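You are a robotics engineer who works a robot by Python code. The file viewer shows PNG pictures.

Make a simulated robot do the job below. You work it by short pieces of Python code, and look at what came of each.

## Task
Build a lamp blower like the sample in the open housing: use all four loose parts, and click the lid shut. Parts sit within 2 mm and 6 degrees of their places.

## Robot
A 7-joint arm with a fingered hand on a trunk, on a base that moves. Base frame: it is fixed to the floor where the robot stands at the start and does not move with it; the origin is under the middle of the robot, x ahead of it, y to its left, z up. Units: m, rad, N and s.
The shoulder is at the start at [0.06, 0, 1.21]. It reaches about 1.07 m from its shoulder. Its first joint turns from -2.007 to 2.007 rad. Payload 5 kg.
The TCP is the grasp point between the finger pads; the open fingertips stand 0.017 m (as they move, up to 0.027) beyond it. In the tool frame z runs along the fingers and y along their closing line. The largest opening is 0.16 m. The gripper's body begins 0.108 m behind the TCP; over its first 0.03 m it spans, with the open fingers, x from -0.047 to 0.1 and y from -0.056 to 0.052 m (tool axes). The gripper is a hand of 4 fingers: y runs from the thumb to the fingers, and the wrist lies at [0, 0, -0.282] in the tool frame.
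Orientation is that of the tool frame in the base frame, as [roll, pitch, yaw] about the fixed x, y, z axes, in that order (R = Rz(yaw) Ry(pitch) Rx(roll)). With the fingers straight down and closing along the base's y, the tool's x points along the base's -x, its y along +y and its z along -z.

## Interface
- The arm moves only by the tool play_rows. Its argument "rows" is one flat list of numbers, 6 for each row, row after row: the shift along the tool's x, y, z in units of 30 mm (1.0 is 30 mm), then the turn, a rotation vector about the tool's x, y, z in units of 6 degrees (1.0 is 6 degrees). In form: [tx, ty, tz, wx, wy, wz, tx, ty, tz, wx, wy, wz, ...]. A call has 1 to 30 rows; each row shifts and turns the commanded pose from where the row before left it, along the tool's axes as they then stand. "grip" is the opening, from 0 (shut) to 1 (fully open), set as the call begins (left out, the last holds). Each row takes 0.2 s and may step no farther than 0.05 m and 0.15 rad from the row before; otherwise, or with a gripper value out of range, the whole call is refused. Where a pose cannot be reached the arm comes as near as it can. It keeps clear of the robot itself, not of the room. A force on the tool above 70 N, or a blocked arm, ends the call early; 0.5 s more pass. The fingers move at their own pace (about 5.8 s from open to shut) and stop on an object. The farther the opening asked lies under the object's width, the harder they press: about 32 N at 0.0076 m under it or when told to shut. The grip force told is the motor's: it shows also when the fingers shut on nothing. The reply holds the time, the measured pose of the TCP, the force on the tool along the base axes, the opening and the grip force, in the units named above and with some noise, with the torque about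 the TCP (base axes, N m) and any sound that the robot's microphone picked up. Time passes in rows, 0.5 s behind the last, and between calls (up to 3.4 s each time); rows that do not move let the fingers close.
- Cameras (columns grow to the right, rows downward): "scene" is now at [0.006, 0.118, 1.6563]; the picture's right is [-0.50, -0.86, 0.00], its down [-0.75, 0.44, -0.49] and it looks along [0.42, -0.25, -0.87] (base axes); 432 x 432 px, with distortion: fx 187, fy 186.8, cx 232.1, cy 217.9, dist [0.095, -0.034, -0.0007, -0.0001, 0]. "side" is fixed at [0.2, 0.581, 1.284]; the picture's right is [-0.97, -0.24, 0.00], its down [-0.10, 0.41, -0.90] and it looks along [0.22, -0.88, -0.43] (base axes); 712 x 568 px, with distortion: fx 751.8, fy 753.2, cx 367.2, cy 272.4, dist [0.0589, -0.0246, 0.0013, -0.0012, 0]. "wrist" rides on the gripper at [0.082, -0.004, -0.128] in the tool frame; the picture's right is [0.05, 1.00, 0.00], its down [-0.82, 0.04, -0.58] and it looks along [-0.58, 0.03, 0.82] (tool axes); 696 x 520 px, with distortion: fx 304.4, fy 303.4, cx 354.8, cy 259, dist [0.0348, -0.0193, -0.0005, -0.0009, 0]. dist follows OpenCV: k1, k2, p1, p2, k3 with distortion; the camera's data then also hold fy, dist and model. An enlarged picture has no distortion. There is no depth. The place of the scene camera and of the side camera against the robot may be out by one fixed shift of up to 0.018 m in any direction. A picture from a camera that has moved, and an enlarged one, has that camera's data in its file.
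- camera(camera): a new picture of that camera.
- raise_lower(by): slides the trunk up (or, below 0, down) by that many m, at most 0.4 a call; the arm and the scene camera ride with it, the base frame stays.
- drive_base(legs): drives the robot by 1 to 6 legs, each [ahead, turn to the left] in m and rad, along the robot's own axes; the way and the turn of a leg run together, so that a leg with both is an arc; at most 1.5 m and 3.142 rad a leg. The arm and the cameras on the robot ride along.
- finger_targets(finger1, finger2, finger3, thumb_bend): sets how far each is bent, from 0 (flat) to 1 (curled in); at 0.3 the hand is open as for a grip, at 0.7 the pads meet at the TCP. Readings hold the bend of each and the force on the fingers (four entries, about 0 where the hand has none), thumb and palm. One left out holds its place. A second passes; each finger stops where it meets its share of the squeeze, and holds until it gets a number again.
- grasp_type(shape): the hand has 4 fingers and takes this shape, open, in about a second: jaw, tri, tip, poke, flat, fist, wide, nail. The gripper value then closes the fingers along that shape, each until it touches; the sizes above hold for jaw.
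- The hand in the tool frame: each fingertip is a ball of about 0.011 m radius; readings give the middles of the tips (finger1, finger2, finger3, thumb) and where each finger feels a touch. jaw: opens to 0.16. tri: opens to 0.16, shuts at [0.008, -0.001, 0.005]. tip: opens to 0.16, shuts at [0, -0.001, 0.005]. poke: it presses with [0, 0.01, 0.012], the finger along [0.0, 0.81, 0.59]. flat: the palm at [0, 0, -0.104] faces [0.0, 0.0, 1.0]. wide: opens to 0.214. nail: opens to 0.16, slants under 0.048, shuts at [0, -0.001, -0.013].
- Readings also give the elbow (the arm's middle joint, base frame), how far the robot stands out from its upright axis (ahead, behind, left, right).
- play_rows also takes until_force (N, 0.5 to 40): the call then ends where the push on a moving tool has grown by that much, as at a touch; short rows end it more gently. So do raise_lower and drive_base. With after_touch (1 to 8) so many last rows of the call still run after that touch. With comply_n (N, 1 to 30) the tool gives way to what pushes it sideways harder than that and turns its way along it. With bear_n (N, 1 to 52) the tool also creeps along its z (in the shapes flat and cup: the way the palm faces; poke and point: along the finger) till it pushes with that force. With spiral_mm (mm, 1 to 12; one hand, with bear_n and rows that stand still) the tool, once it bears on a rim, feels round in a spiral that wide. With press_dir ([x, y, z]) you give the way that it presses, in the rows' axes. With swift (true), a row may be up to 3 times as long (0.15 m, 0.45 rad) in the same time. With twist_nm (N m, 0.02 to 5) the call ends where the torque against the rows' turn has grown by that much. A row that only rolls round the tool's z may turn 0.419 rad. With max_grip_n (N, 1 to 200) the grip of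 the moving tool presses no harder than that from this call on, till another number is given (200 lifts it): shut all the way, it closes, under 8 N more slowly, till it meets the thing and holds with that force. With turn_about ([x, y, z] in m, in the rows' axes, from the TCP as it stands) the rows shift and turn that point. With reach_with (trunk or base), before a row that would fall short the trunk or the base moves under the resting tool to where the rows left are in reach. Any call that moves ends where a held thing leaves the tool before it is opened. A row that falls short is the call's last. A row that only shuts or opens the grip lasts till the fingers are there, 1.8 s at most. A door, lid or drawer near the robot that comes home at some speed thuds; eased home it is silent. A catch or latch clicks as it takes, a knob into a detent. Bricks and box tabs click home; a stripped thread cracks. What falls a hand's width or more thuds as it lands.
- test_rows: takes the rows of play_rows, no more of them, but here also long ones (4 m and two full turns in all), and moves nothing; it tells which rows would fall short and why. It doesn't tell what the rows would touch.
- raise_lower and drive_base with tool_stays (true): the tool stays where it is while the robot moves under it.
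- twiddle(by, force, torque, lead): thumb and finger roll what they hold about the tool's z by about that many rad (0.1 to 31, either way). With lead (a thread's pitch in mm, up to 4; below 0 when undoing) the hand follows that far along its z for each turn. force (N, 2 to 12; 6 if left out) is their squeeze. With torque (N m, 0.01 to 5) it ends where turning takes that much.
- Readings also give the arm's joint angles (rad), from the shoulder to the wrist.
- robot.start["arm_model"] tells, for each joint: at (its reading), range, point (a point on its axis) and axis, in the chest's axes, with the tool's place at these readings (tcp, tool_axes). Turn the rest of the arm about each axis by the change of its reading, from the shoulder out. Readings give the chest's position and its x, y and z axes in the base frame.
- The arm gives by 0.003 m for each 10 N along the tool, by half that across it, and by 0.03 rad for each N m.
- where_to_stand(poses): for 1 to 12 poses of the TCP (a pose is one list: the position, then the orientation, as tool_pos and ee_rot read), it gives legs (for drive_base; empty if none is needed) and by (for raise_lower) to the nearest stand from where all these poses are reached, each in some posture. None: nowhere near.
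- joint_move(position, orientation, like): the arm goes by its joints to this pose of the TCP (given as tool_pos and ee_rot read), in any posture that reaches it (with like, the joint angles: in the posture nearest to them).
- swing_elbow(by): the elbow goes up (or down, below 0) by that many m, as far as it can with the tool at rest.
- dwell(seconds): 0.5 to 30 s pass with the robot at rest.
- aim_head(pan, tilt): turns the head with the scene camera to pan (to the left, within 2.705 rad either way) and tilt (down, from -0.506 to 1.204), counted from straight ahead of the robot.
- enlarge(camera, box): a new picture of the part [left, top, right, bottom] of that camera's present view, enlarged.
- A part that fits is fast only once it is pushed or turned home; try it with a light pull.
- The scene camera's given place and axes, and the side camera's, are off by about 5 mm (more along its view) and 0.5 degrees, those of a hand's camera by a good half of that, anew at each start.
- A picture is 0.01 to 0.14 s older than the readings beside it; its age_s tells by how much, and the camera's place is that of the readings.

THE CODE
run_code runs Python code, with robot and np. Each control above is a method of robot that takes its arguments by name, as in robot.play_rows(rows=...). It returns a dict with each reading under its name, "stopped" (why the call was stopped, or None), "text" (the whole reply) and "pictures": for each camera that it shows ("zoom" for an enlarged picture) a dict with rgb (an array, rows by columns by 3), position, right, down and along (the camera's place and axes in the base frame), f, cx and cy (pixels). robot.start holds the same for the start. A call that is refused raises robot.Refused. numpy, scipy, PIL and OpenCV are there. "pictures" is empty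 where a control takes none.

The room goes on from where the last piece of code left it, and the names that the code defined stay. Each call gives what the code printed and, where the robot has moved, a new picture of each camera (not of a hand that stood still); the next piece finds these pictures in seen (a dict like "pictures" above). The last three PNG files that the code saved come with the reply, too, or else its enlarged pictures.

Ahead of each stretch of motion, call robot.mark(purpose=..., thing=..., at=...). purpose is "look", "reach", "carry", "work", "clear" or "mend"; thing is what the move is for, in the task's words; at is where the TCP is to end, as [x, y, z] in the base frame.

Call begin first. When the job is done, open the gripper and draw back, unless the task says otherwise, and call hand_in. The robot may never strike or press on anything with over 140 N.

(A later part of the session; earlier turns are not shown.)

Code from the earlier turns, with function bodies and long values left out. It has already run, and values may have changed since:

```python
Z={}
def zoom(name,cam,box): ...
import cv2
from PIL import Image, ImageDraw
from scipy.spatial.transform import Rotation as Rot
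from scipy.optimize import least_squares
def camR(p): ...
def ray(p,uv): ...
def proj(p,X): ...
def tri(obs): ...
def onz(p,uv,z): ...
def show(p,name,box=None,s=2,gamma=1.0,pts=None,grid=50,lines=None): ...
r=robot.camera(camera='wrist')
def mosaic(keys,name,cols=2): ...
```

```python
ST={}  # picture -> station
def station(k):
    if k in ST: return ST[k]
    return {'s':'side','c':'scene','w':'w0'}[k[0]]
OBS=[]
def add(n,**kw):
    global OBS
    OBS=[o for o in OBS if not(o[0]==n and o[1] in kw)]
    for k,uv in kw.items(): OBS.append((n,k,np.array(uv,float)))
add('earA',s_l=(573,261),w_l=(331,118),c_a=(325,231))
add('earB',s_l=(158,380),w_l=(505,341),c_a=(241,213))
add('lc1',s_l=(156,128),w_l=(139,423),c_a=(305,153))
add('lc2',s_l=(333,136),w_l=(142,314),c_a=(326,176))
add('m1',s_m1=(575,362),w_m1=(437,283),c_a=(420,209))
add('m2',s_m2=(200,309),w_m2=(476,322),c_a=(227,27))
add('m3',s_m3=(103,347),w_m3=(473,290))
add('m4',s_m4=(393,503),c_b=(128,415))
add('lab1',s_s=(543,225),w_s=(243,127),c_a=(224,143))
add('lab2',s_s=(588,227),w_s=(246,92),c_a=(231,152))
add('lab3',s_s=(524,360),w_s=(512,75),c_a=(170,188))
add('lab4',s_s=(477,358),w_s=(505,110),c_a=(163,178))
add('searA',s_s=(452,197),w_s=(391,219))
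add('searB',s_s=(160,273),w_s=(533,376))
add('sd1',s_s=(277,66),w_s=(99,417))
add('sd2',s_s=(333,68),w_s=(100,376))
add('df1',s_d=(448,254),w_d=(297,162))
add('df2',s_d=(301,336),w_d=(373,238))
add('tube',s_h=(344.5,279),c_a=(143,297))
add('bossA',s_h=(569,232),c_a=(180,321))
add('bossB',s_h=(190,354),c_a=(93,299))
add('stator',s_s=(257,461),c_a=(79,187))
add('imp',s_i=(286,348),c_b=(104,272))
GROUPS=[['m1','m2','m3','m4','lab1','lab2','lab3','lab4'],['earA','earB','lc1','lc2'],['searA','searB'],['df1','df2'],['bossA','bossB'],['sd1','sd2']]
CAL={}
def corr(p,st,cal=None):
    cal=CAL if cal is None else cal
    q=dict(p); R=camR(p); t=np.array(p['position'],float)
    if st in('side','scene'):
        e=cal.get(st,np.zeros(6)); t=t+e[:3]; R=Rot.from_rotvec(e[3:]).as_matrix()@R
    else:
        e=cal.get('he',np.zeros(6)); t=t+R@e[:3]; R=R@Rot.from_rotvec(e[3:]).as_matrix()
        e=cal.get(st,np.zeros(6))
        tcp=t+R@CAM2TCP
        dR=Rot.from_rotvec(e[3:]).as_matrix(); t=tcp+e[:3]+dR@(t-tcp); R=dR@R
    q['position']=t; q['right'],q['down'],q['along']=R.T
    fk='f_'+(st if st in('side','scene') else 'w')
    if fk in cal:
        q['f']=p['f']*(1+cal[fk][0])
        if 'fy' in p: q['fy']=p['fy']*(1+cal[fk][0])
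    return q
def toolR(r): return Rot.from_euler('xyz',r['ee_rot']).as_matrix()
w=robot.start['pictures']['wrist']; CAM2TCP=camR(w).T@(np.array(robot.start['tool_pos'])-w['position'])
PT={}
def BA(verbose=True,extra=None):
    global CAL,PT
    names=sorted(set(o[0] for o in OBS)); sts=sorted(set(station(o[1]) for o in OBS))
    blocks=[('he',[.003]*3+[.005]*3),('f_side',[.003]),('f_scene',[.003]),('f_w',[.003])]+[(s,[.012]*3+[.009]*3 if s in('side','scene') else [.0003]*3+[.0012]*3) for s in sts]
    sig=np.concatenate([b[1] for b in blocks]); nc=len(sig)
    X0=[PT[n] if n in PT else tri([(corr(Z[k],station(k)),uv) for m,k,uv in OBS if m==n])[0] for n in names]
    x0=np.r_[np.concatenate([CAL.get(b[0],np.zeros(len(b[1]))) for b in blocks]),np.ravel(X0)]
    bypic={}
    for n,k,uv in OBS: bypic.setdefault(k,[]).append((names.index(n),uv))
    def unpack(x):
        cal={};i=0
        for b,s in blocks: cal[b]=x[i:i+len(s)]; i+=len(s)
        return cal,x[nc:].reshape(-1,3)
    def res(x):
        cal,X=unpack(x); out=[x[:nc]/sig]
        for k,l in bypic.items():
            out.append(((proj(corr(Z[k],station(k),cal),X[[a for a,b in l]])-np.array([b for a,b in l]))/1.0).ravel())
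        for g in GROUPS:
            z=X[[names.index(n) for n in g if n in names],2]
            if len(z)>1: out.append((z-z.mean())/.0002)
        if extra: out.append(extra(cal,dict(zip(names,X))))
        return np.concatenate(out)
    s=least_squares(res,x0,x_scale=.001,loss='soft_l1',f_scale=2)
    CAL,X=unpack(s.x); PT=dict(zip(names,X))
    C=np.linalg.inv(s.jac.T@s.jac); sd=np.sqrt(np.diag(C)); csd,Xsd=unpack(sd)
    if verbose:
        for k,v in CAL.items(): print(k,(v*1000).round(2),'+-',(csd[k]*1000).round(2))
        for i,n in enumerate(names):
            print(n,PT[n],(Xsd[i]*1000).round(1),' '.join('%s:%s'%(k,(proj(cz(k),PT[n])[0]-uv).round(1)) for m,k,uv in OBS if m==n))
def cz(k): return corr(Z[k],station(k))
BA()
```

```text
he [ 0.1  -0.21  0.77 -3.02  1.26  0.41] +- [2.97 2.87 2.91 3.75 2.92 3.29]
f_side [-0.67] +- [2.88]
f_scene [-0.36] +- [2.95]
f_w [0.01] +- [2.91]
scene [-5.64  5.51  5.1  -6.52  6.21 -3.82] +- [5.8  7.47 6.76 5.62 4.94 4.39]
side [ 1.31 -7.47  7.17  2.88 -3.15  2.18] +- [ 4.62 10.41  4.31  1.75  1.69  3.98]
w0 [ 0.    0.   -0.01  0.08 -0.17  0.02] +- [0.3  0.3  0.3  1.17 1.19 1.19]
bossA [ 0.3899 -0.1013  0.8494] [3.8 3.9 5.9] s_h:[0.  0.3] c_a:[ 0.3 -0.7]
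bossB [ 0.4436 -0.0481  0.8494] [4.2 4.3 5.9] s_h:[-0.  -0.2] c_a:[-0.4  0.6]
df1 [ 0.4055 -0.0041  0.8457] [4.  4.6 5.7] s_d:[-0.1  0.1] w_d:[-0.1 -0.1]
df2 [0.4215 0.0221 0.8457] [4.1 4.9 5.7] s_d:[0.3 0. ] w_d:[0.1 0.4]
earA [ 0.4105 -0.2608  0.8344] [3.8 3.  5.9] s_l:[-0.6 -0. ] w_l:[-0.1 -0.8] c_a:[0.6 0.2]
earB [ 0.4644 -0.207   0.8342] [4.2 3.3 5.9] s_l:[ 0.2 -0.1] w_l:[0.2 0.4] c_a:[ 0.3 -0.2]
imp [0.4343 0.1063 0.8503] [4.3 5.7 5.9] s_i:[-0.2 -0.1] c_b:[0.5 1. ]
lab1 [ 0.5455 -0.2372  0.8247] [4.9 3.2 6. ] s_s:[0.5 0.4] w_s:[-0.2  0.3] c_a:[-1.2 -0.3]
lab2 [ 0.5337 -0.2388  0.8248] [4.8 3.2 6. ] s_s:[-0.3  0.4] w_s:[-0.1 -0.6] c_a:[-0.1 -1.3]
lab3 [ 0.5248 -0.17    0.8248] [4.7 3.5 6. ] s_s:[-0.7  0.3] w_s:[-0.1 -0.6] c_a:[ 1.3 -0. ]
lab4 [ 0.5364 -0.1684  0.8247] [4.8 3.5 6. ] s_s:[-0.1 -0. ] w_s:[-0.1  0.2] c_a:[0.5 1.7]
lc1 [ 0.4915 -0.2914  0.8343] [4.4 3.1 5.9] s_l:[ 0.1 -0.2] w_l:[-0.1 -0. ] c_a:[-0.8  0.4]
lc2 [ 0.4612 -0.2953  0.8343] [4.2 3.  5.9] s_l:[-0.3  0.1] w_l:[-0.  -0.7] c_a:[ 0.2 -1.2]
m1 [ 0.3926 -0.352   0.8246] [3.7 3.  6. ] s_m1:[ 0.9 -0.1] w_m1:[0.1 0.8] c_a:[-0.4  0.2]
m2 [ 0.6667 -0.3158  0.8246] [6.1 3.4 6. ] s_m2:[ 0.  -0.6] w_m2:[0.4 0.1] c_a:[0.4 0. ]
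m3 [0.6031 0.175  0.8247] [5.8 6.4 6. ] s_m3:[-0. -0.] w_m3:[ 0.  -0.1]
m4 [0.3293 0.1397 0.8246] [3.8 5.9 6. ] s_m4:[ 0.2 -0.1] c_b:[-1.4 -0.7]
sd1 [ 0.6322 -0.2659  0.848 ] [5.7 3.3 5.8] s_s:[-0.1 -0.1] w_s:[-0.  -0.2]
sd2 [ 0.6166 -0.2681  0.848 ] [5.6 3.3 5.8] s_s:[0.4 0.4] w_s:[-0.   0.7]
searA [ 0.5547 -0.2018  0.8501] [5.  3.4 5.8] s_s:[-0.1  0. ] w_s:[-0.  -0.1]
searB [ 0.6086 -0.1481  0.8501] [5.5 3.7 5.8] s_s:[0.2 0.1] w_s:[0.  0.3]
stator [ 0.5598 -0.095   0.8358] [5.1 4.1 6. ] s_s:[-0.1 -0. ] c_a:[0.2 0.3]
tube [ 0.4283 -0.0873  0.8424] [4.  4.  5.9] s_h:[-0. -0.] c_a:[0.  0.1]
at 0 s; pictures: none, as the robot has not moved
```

```python
zm=PT['lab1'][2]
def vert(k,top,bot,zb):
    B=onz(cz(k),bot,zb); o,d=ray(cz(k),top); t=np.dot(B[:2]-o[:2],d[:2])/np.dot(d[:2],d[:2]); return B,(o+t*d)[2]-zb
def scale(k,X): p=cz(k); return 1000*np.dot(X-p['position'],p['along'])/p['f']
print('scale stator',scale('s_s',PT['stator']),'tube',scale('s_h',PT['tube']),'imp',scale('s_imp',PT['imp']),'lid',scale('s_l',PT['earA']))
print('duct h',vert('s_d',(448,254),(454,358),zm),vert('s_d',(301,336),(307,442),zm),vert('s_d',(191,214),(198,319),zm))
D=np.array([onz(cz('s_d'),uv,PT['df1'][2]) for uv in [(448,254),(442,250),(431,256),(372,221),(265,174),(191,214),(260,289),(306,322),(295,330),(301,336)]]);print(D)
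zt=PT['bossA'][2]-.001
W=np.array([onz(cz('s_h'),uv,zt) for uv in [(208,117),(159,238),(158,262),(168,290),(194,320),(225,340),(265,353),(320,358),(375,352),(425,339),(475,315),(510,288),(530,255),(532,225),(515,198),(485,174),(445,160),(395,153),(333,153),(342,123)]])
for w in W: d=w-PT['tube']; print((d*1000).round(1), round(np.hypot(*d[:2])*1000,1), round(np.degrees(np.arctan2(d[1],d[0]))))
print('wall h',vert('s_h',(333,153),(336,249),zm+.002))
# stator
f=lambda x,y:(185+x/6-.42,415+y/6-.42)
for h in [.008,.009,.010]:
    S=np.array([onz(cz('s_s'),f(*uv),zm+h) for uv in [(158,465),(362,505),(490,490),(696,412),(765,345),(771,230),(706,177),(508,137),(385,148),(178,224),(106,287),(96,402)]])
    c=S.mean(0); print(h,c, [ (round(np.hypot(*((S[2*i]+S[2*i+1])/2-c)[:2])*1000,1), round(np.degrees(np.arctan2(*((S[2*i]+S[2*i+1])/2-c)[1::-1])),1)) for i in range(6)])
def fitcirc(P):
    P=np.array(P)[:,:2]; A=np.c_[2*P,np.ones(len(P))]; s=np.linalg.lstsq(A,(P**2).sum(1),rcond=None)[0]; return s[:2],np.sqrt(s[2]+s[:2]@s[:2])
print('pcb',fitcirc([onz(cz('s_s'),f(*uv),zm) for uv in [(110,600),(160,668),(250,708),(400,724),(550,698),(680,645),(770,572),(805,500)]]))
print('shoe',onz(cz('s_s'),f(362,505),zm+.009),onz(cz('s_s'),f(377,660),zm+.003))
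```

```text
scale stator 0.22952315709726204 tube 0.1809330405925407 imp 0.14225612059854936 lid 0.16357068460312943
duct h (array([ 0.4053, -0.0043,  0.8247]), np.float64(0.02091671764739511)) (array([0.4216, 0.0221, 0.8247]), np.float64(0.020935475917063573)) (array([ 0.4502, -0.0042,  0.8247]), np.float64(0.02126313809465874))
[[ 0.4055 -0.0041  0.8457]
 [ 0.4068 -0.0049  0.8457]
 [ 0.408  -0.0029  0.8457]
 [ 0.4205 -0.0098  0.8457]
 [ 0.4422 -0.0181  0.8457]
 [ 0.4502 -0.0045  0.8457]
 [ 0.4321  0.0121  0.8457]
 [ 0.4219  0.0185  0.8457]
 [ 0.4229  0.0209  0.8457]
 [ 0.4215  0.0221  0.8457]]
[ 39.2 -38.7   6.1] 55.1 -45
[33.8  3.9  6.1] 34.0 7
[31.2 11.5  6.1] 33.3 20
[26.4 19.8  6.1] 32.9 37
[18.7 27.8  6.1] 33.5 56
[11.3 32.5  6.1] 34.4 71
[ 3.2 34.7  6.1] 34.8 85
[-6.6 33.9  6.1] 34.5 101
[-15.3  29.8   6.1] 33.5 117
[-22.6  23.9   6.1] 32.9 133
[-29.   14.6   6.1] 32.4 153
[-32.6   4.8   6.1] 32.9 172
[-33.1  -6.5   6.1] 33.8 -169
[-30.8 -16.3   6.1] 34.8 -152
[-25.3 -24.5   6.1] 35.2 -136
[-17.6 -31.3   6.1] 35.9 -119
[ -8.9 -34.3   6.1] 35.4 -105
[  0.9 -34.5   6.1] 34.5 -89
[ 12.2 -31.7   6.1] 34.0 -69
[ 13.8 -42.5   6.1] 44.7 -72
wall h (array([ 0.4409, -0.1199,  0.8267]), np.float64(0.021136673495410707))
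0.008 [ 0.561  -0.097   0.8327] [(np.float64(12.7), np.float64(83.9)), (np.float64(12.4), np.float64(143.3)), (np.float64(12.6), np.float64(-156.4)), (np.float64(12.5), np.float64(-96.6)), (np.float64(12.4), np.float64(-36.9)), (np.float64(12.6), np.float64(22.5))]
0.009 [ 0.5602 -0.0955  0.8337] [(np.float64(12.7), np.float64(83.9)), (np.float64(12.4), np.float64(143.3)), (np.float64(12.5), np.float64(-156.4)), (np.float64(12.5), np.float64(-96.6)), (np.float64(12.4), np.float64(-36.9)), (np.float64(12.6), np.float64(22.5))]
0.01 [ 0.5595 -0.0941  0.8347] [(np.float64(12.6), np.float64(83.9)), (np.float64(12.4), np.float64(143.3)), (np.float64(12.5), np.float64(-156.4)), (np.float64(12.4), np.float64(-96.6)), (np.float64(12.4), np.float64(-36.9)), (np.float64(12.5), np.float64(22.5))]
pcb (array([ 0.56  , -0.0944]), np.float64(0.01317423286938789))
shoe [ 0.5572 -0.0825  0.8337] [ 0.5566 -0.0812  0.8277]
at 0 s; pictures: none, as the robot has not moved
```

```python
zoom('s_f','side',[380,30,498,124])
zoom('w_f1','wrist',[80,180,240,300])
zoom('c_f','scene',[255,125,327,197])
```

```text
at 0 s; pictures: 022_zoom.png, 023_zoom.png, 024_zoom.png
```

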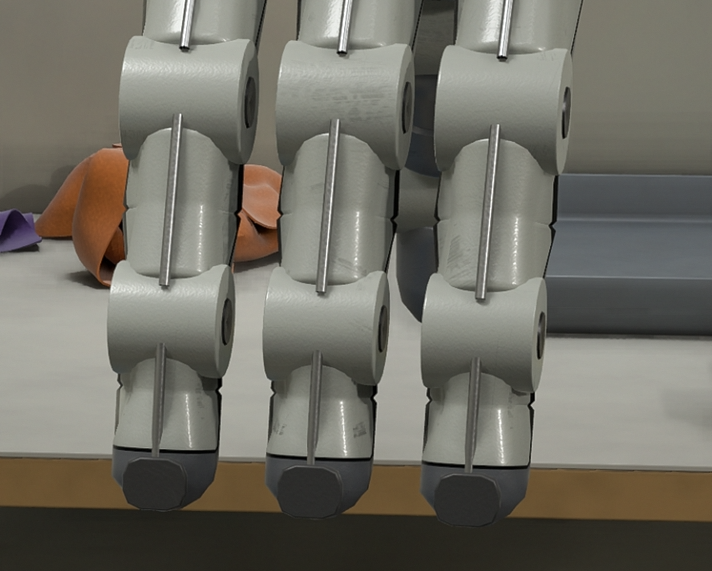

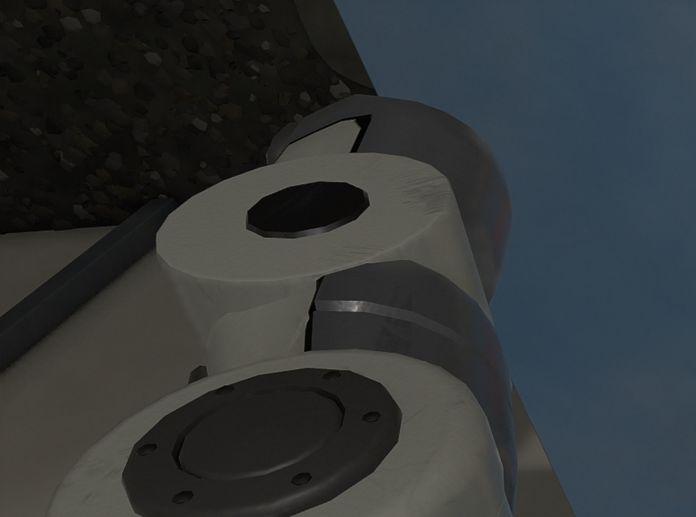

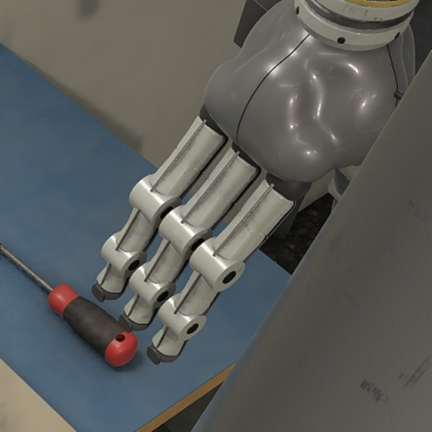

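```python
def Rdown(a):  # tool y points at azimuth a (deg), fingers straight down
    a=np.radians(a); y=np.array([np.cos(a),np.sin(a),0]); z=np.array([0,0,-1.]); return np.array([np.cross(y,z),y,z]).T
CMD={'p':np.array([0.34,-0.38,1.10]),'R':Rdown(90)}
LOG=[]
def brief(r):
    LOG.append(r)
    R=toolR(r)
    print('t',r['t'],'stopped',r['stopped'],'pos',r['tool_pos'],'az %.2f'%np.degrees(np.arctan2(R[1,1],R[0,1])),'z',R[:,2],'F',r['contact_force'],'T',r['ft_torque'],'gap',r['finger_gap'],'ff',r['finger_force'],r['finger forces'])
def torows(poses):
    p,R=CMD['p'].copy(),CMD['R'].copy(); rows=[]
    for q,S in poses:
        rows+=list(R.T@(q-p)/0.03)+list(Rot.from_matrix(R.T@S).as_rotvec()/np.radians(6)); p,R=q,S
    return [float(x) for x in rows]
def path(p1,R1=None,n=10,via=(),hold=0,rot=(0,1),ease=True):
    # Bezier curve through control points, eased by arc length
    p0,R0=CMD['p'],CMD['R']; R1=R0 if R1 is None else R1
    C=np.array([p0]+[np.array(v,float) for v in via]+[np.array(p1,float)])
    from math import comb
    u=np.linspace(0,1,400); m=len(C)-1
    B=sum(comb(m,i)*(u**i*(1-u)**(m-i))[:,None]*C[i] for i in range(m+1))
    s=np.r_[0,np.cumsum(np.linalg.norm(np.diff(B,axis=0),axis=1))]; s=s/s[-1] if s[-1]>1e-9 else u
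    rv=Rot.from_matrix(R0.T@R1).as_rotvec(); out=[]
    for i in range(1,n+1):
        t=i/n; e=t*t*(3-2*t) if ease else t
        tr=np.clip((t-rot[0])/(rot[1]-rot[0]),0,1); er=tr*tr*(3-2*tr) if ease else tr
        out.append((np.array([np.interp(e,s,B[:,k]) for k in range(3)]),R0@Rot.from_rotvec(rv*er).as_matrix()))
    return out+[out[-1]]*hold
def play(poses,**kw):
    global last
    r=robot.play_rows(rows=torows(poses),**kw); last=r
    if r['stopped'] or 'bear_n' in kw or 'comply_n' in kw:
        CMD['p']=np.array(r['tool_pos']); CMD['R']=poses[-1][1].copy(); print(r['text'].split('\n')[0])
    else: CMD['p'],CMD['R']=poses[-1][0].copy(),poses[-1][1].copy()
    brief(r); return r
def still(n): return [(CMD['p'].copy(),CMD['R'].copy())]*n
robot.mark(purpose='reach',thing='stator (loose part)',at=[0.560,-0.095,0.847])
r=robot.grasp_type(shape='tip'); print(r['text'])
for a in [23.3,-36.7]:
    P=path([0.560,-0.095,0.90],Rdown(a),n=24,via=[[0.54,-0.12,1.05]])
    print(a,robot.test_rows(rows=torows(P))['text'])
```

```text
t: 0.9
tool_pos: [0.3403, -0.3802, 1.1005]
ee_rot: [-3.141, 0.0, 3.14]
contact_force: [-0.1, -0.3, 1.5]
ft_torque: [-0.01, -0.01, -0.02]
finger_gap: 0.1599
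finger_force: 0.1
shape: tip
bend: [0.06, 0.3, 0.06, 0.25]
finger forces: [0.0, 0.1, 0.0, 0.1, 0.0, 0.1]
fingertips: [[0.0302, 0.1187, -0.0088], [0.0005, 0.0897, 0.007], [-0.03, 0.1183, -0.0093], [0.0002, -0.0925, 0.0038]]
joint angles: [1.571, 0.298, 0.731, 1.953, -0.552, 1.145, -2.606]
elbow: [0.0871, -0.1418, 1.5703]
trunk travel left (down, up): [-0.819, 0.171]
robot x, y, heading: [0.0004, -0.0017, 0.002]
stands out: [0.406, 0.302, 0.345, 0.488]
chest position: [-0.0001, 0.0003, 1.2091]
chest axes: [[1.0, 0.0, 0.0], [0.0, 1.0, 0.0001], [0.0, -0.0001, 1.0]]
head pan, tilt: [-0.527, 1.059]
23.3 every row is in reach
fingertips at the last pose, as now bent (base frame): [[0.657, -0.02, 0.909], [0.643, -0.059, 0.893], [0.68, -0.075, 0.909], [0.475, -0.131, 0.896]]
-36.7 every row is in reach
fingertips at the last pose, as now bent (base frame): [[0.673, -0.141, 0.909], [0.632, -0.148, 0.893], [0.637, -0.189, 0.909], [0.485, -0.039, 0.896]]
at 1 s; pictures: scene, wrist, side
```

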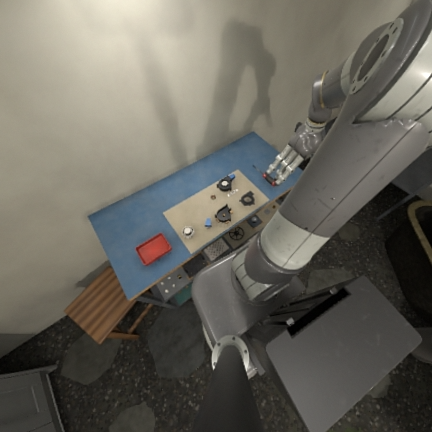

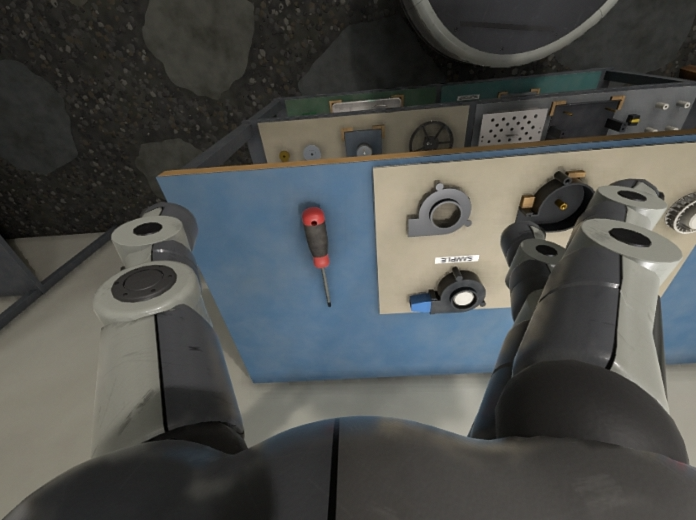

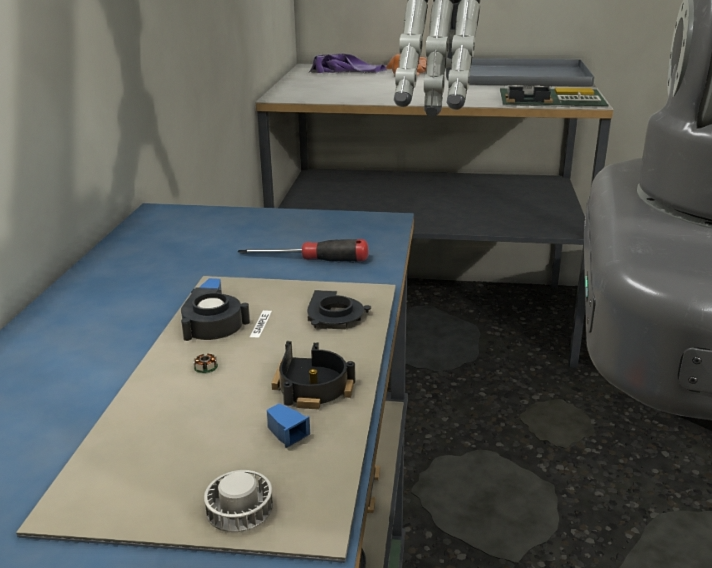

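```python
def zat(name,cam,X,st=None,w=None):
    p=robot.camera(camera=cam)['pictures'][cam]; H,W=p['rgb'].shape[:2]
    s=st if cam=='wrist' else cam
    u,v=proj(corr(p,s),np.array(X,float))[0]
    w=w or W/6; h=w*H/W
    l=int(np.clip(round(u-w/2),0,W-w)); t=int(np.clip(round(v-h/2),0,H-h))
    ST[name]=s
    return zoom(name,cam,[l,t,l+round(w),t+round(h)])
zat('w0b_l','wrist',[0.45,-0.245,0.835],'w0b')
zat('w0b_s','wrist',[0.57,-0.2,0.835],'w0b')
zat('w0b_h','wrist',PT['tube'],'w0b')
show(Z['w0b_h'],'a',s=2,gamma=0.6)
print({a:b for a,b in Z['w0b_h'].items() if a!='rgb'})
```

```text
{'position': array([ 0.2571, -0.3843,  1.2273]), 'right': array([-0.0509,  0.9987,  0.0013]), 'down': array([0.8156, 0.0409, 0.5772]), 'along': array([ 0.5764,  0.0305, -0.8166]), 'f': 1818.7, 'cx': -888.3, 'cy': 569.8, 'age_s': 0.041}
at 1 s; pictures: a.png
```

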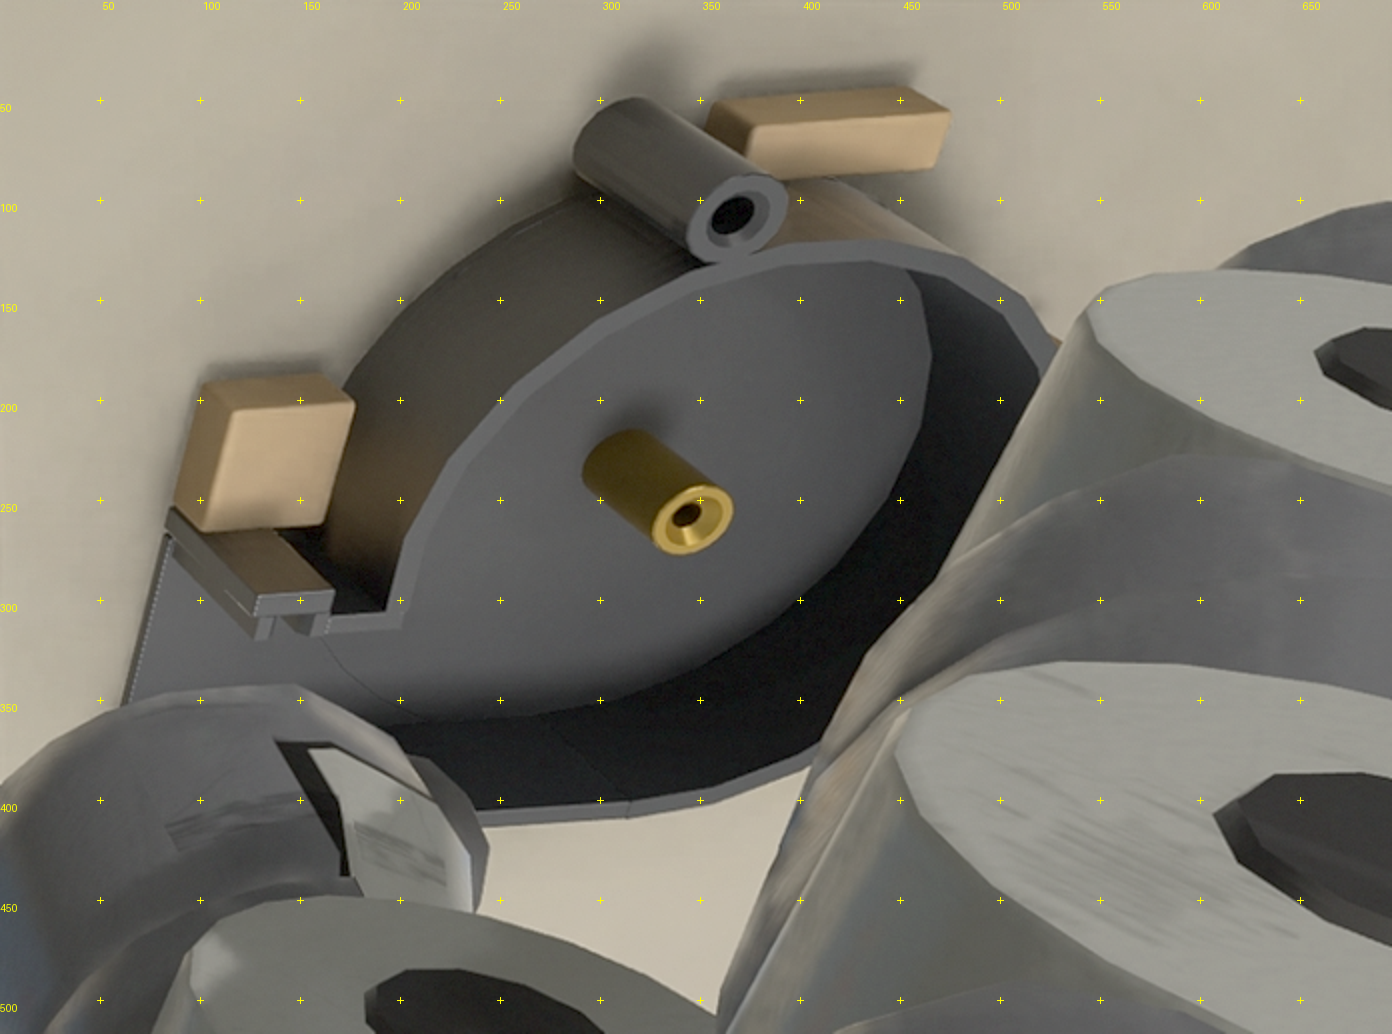

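```python
for k in ['w0b_l','w0b_s','w0b_h']: ST[k]='w0'
add('tube',w0b_h=(346,259.3)); add('bossA',w0b_h=(368.5,109))
BA(False); print(PT['stator'],PT['tube'],PT['lab1'])
robot.mark(purpose='reach',thing='stator (loose part)',at=[0.560,-0.095,0.89])
r=play(path([0.560,-0.095,0.89],Rdown(-33),n=24,via=[[0.54,-0.12,1.03]],hold=1),grip=0.24)
print(r['text'])
```

```text
[ 0.5601 -0.0949  0.8343] [ 0.4283 -0.0872  0.8408] [ 0.5455 -0.237   0.8234]
t 6.1 stopped None pos [0.5593, -0.0954, 0.8905] az -32.82 z [ 0.0021  0.0022 -1.    ] F [-0.4, -1.1, -0.4] T [0.01, -0.01, 0.0] gap 0.039 ff 0.1 [0.1, 0.0, 0.0, 0.0, 0.0, 0.1]
t: 6.1
tool_pos: [0.5593, -0.0954, 0.8905]
ee_rot: [3.141, -0.003, 0.998]
contact_force: [-0.4, -1.1, -0.4]
ft_torque: [0.01, -0.01, 0.0]
finger_gap: 0.039
finger_force: 0.1
shape: tip
bend: [0.02, 0.6, 0.02, 0.6]
finger forces: [0.1, 0.0, 0.0, 0.0, 0.0, 0.1]
fingertips: [[0.0301, 0.1237, -0.0148], [0.0, 0.0297, 0.0064], [-0.0297, 0.1245, -0.0151], [0.0005, -0.0325, 0.0043]]
joint angles: [0.412, 0.689, 0.271, 1.927, -0.485, 0.654, 0.475]
elbow: [0.317, -0.0993, 1.484]
joints allow a turn about the tool's z of: [4.189, -3.84]
trunk travel left (down, up): [-0.819, 0.171]
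robot x, y, heading: [0.0004, -0.0017, 0.002]
stands out: [0.699, 0.302, 0.345, 0.345]
chest position: [-0.0004, -0.0007, 1.2084]
chest axes: [[1.0, 0.0, 0.0002], [0.0, 1.0, 0.0], [-0.0002, 0.0, 1.0]]
head pan, tilt: [-0.527, 1.059]
at 6 s; pictures: scene, wrist, side
```

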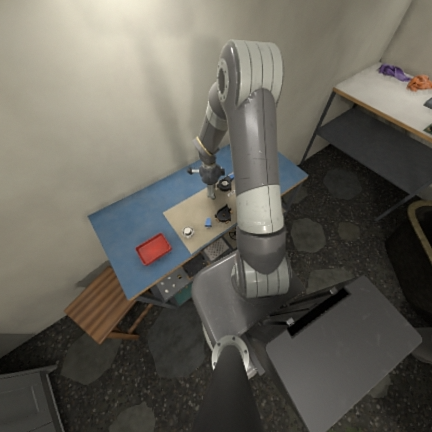

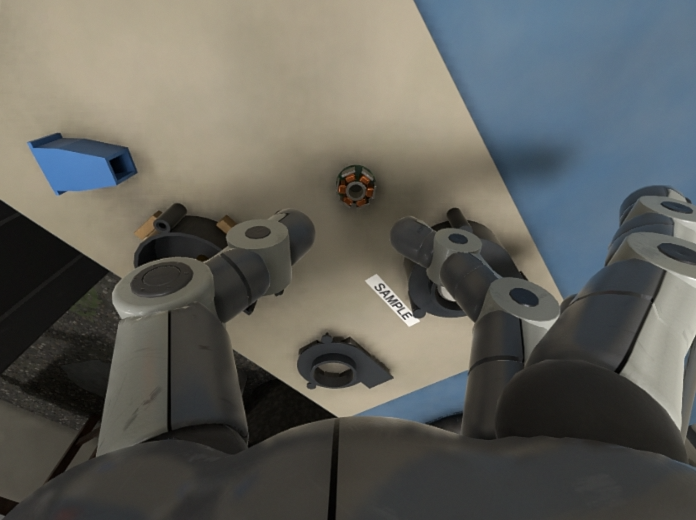

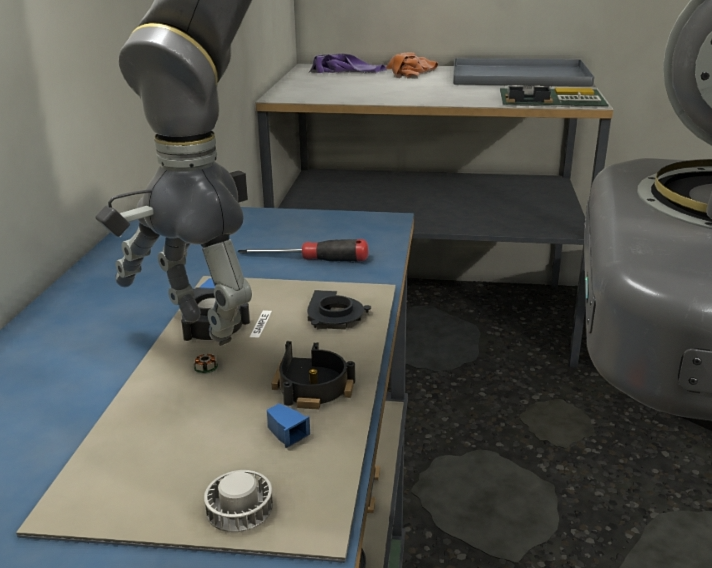

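```python
RD={'w0':robot.start,'w1':last}
zat('w1_st','wrist',PT['stator'],'w1')
zat('w1_lab','wrist',(PT['lab1']+PT['lab3'])/2,'w1')
zat('w1_l','wrist',[0.44,-0.27,0.83],'w1')
zat('w1_d','wrist',[0.43,0.0,0.835],'w1')
zat('w1_h','wrist',PT['bossB'],'w1')
def tipsW(r): return np.array(r['tool_pos'])+np.array(r['fingertips'])@toolR(r).T
T=tipsW(last)
zat('w1_f','wrist',T[1],'w1');zat('w1_t','wrist',T[3],'w1')
zat('s1_f','side',np.array(last['tool_pos'])-[0,0,.01])
mosaic(['w1_st','w1_lab','w1_l','w1_d'],'a');mosaic(['w1_t','w1_f','w1_h','s1_f'],'b')
```

```text
at 6 s; pictures: a.png, b.png
```

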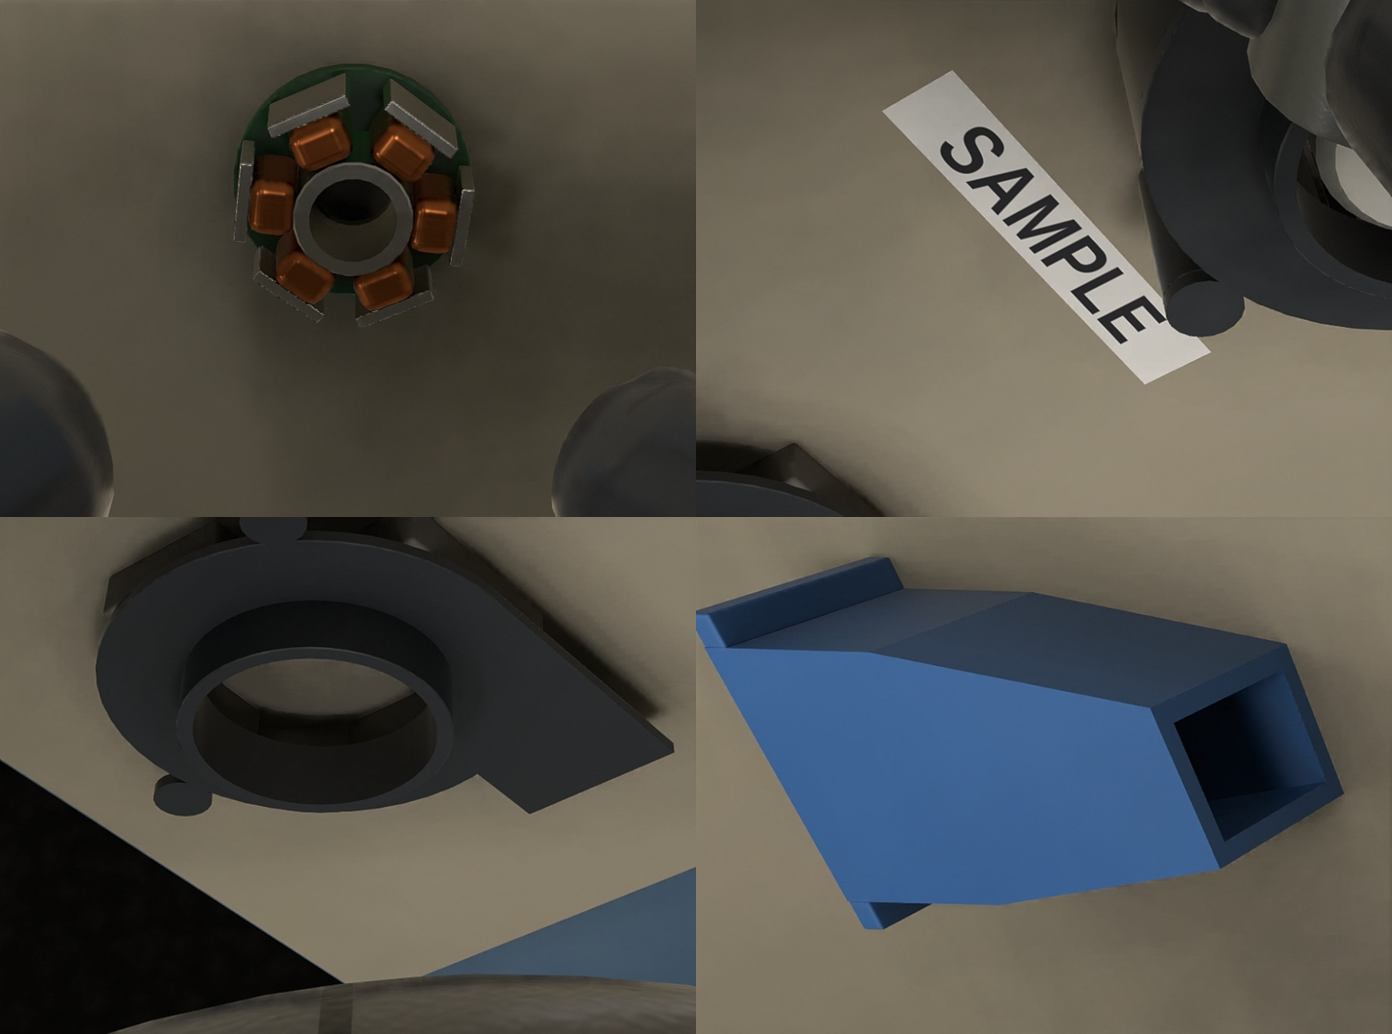

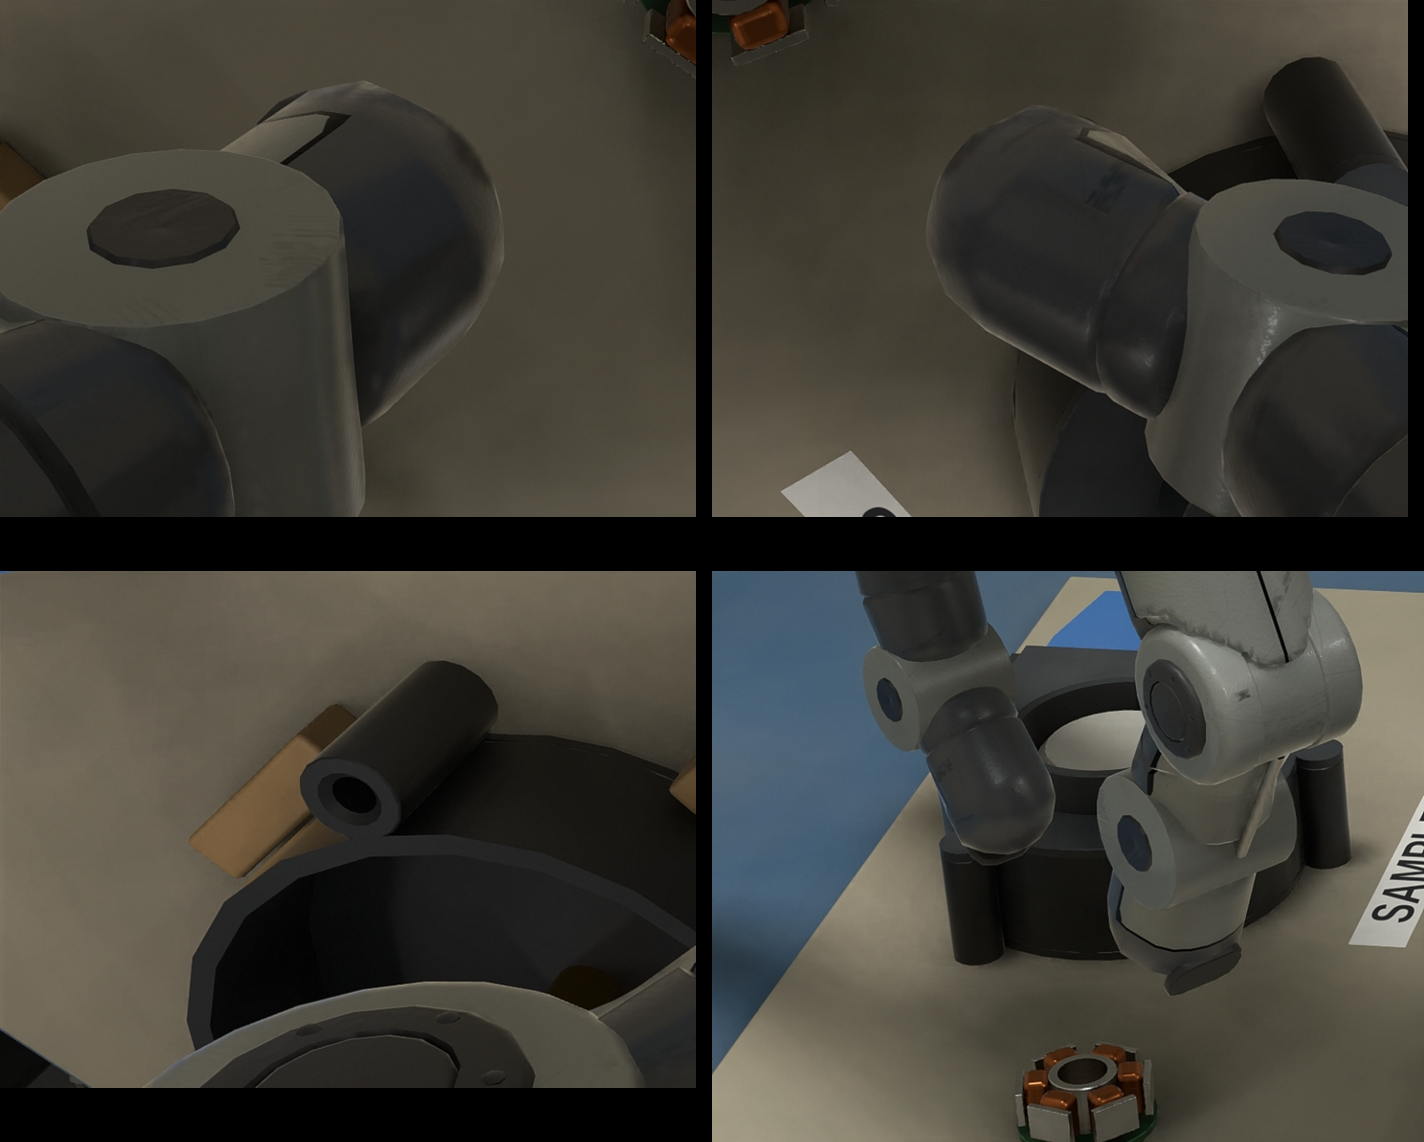

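```python
add('stator',w1_st=(353,219))
add('lab1',w1_lab=(515,351.5));add('lab2',w1_lab=(449,384));add('lab3',w1_lab=(186,110));add('lab4',w1_lab=(256.5,70))
add('searA',w1_lab=(510,308))
add('earA',w1_l=(182.5,282));add('lc1',w1_l=(674,235));add('lc2',w1_l=(530,296))
add('dn1',s_d=(265,174),w1_d=(524,352));add('dn2',s_d=(191,214),w1_d=(456,191))
add('bossB',w1_h=(350,227))
GROUPS[3]+=['dn1','dn2']
BA()
def totool(X,r): return (np.array(X)-r['tool_pos'])@toolR(r)
for o in [[(cz('w1_t'),(163,226)),(cz('s1_f'),(421,272))],[(cz('w1_f'),(621,239)),(cz('s1_f'),(176,128))]]:
    X,e=tri(o); print(totool(X,last),e)
```

```text
he [ 0.42 -0.04  1.15 -3.56  0.34  1.02] +- [1.17 1.96 2.44 1.9  2.49 3.05]
f_side [-1.75] +- [2.79]
f_scene [-0.55] +- [2.94]
f_w [0.41] +- [2.66]
scene [-8.06  2.99  7.88 -1.86  5.12 -0.95] +- [4.63 4.92 5.7  4.79 4.69 3.98]
side [ 1.2  -2.47  7.93  3.98 -3.06  2.9 ] +- [3.44 4.27 3.62 1.09 1.34 3.66]
w0 [ 0.    0.   -0.02 -0.12 -0.08  0.57] +- [0.3  0.3  0.3  1.12 1.13 1.03]
w1 [ 0.   -0.    0.01 -0.19 -0.08 -0.62] +- [0.3  0.3  0.3  1.12 1.14 1.03]
bossA [ 0.3919 -0.1017  0.8453] [1.  0.9 3.1] s_h:[0.1 0.3] c_a:[ 1.5 -1.2] w0b_h:[0.3 0.3]
bossB [ 0.4461 -0.0476  0.8454] [1.1 1.  3.1] s_h:[-0.5  0.5] c_a:[0.4 0.2] w1_h:[-0.1  0.4]
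df1 [ 0.4071 -0.0019  0.843 ] [1.2 1.2 3.1] s_d:[-0.3 -0. ] w_d:[-0.1 -0.5]
df2 [0.4232 0.0244 0.8429] [1.3 1.2 3.1] s_d:[ 0. -0.] w_d:[0.  0.1]
dn1 [ 0.4439 -0.0161  0.843 ] [1.2 1.1 3.1] s_d:[ 0.9 -0.5] w1_d:[ 0.2 -0.7]
dn2 [ 0.4522 -0.0026  0.8428] [1.2 1.1 3.1] s_d:[-0.  -0.4] w1_d:[-0.1 -0. ]
earA [ 0.4122 -0.26    0.8314] [0.7 0.5 3.1] s_l:[-0.7  0.1] w_l:[-0.1 -0.8] c_a:[0.3 0.4] w1_l:[0.  0.2]
earB [ 0.4664 -0.2059  0.8313] [0.6 0.5 3.1] s_l:[ 0.2 -0.1] w_l:[0.1 0.3] c_a:[ 0.  -0.1]
imp [0.4362 0.1087 0.8472] [1.6 1.9 3.2] s_i:[-0.2 -0.1] c_b:[0.4 1. ]
lab1 [ 0.5481 -0.2363  0.8217] [0.5 0.5 3.1] s_s:[0.7 0.3] w_s:[-0.1  0.1] c_a:[-1.2 -0.3] w1_lab:[ 0.2 -0.1]
lab2 [ 0.5362 -0.2379  0.8218] [0.5 0.4 3.1] s_s:[-0.1  0.4] w_s:[ 0.  -0.8] c_a:[-0.2 -1.2] w1_lab:[ 0.2 -0. ]
lab3 [ 0.5273 -0.1686  0.8218] [0.6 0.6 3.1] s_s:[-0.7  0.4] w_s:[ 0.  -0.8] c_a:[1.1 0.1] w1_lab:[0.1 0.1]
lab4 [ 0.539  -0.1672  0.8217] [0.6 0.6 3.1] s_s:[-0.1 -0.2] w_s:[-0.4  0.2] c_a:[0.4 1.7] w1_lab:[-0.2 -0.2]
lc1 [ 0.4937 -0.2908  0.8314] [0.5 0.4 3.1] s_l:[ 0.2 -0.5] w_l:[-0.  0.] c_a:[-0.8  0.4] w1_l:[ 0.  -0.3]
lc2 [ 0.4633 -0.2947  0.8314] [0.6 0.4 3.1] s_l:[-0.5  0.1] w_l:[-0.2 -0.6] c_a:[ 0.1 -1.2] w1_l:[-0.3  0.2]
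m1 [ 0.3942 -0.3517  0.8216] [0.8 0.7 3.1] s_m1:[ 0.9 -0.1] w_m1:[0.1 0.9] c_a:[-0.3  0.3]
m2 [ 0.6703 -0.3153  0.8215] [0.7 0.7 3.1] s_m2:[ 0.  -0.9] w_m2:[0.7 0.1] c_a:[ 0.7 -0.3]
m3 [0.6062 0.1784 0.8217] [1.8 1.9 3.1] s_m3:[-0. -0.] w_m3:[ 0. -0.]
m4 [0.3303 0.1426 0.8216] [1.8 1.9 3.1] s_m4:[ 0.2 -0.1] c_b:[-1.8 -0.6]
sd1 [ 0.6356 -0.2651  0.8451] [0.6 0.6 3.1] s_s:[-0.1 -0.1] w_s:[-0.  -0.2]
sd2 [ 0.6198 -0.2674  0.8451] [0.6 0.6 3.1] s_s:[0.4 0.4] w_s:[-0.   0.7]
searA [ 0.5575 -0.2007  0.8473] [0.6 0.5 3.1] s_s:[-0.3  0.1] w_s:[-0.2  0. ] w1_lab:[-0.1  0.1]
searB [ 0.6117 -0.1467  0.8473] [0.8 0.8 3.1] s_s:[0.2 0.1] w_s:[0.  0.3]
stator [ 0.5624 -0.0925  0.8333] [0.9 0.8 3.1] s_s:[-0.7  0.4] c_a:[-0.6  0.6] w1_st:[-0.1  0.4]
tube [ 0.4301 -0.086   0.8393] [0.9 0.9 3.1] s_h:[0.4 0.2] c_a:[-0.1  0.2] w0b_h:[-0.   0.6]
[ 0.0127 -0.0418 -0.0126] [0.0001 0.0001]
[ 0.0107  0.0471 -0.0074] [0. 0.]
at 6 s; pictures: none, as the robot has not moved
```

```python
def circ(c,r,n=(0,0,1),N=60,a0=0,a1=360):
    n=np.array(n,float);n/=np.linalg.norm(n); u=np.array([1.,0,0])-n[0]*n; u/=np.linalg.norm(u); v=np.cross(n,u)
    a=np.radians(np.linspace(a0,a1,N)); return np.array(c)+r*(np.cos(a)[:,None]*u+np.sin(a)[:,None]*v)
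def ball(k,c,r): p=cz(k); return proj(p,circ(c,r,c-p['position']))
T=tipsW(last)
show(Z['s1_f'],'a',box=[130,50,660,450],s=2.6,gamma=0.55,lines=[ball('s1_f',T[1],.0107),ball('s1_f',T[3],.012)])
T0=tipsW(robot.start)
show(Z['s_f'],'b',box=[240,250,560,540],s=3.5,gamma=0.6,lines=[ball('s_f',T0[i],.0107) for i in range(3)])
for k,i in [('w1_t',3),('w1_f',1)]: show(Z[k],'t'+str(i),s=1,gamma=0.5,lines=[ball(k,T[i],.012 if i==3 else .0107)])
Image.fromarray(np.hstack([np.array(Image.open('t3.png')),np.array(Image.open('t1.png'))])).save('c.png')
import os; os.remove('t3.png'); os.remove('t1.png')
```

```text
at 6 s; pictures: a.png, b.png, c.png
```

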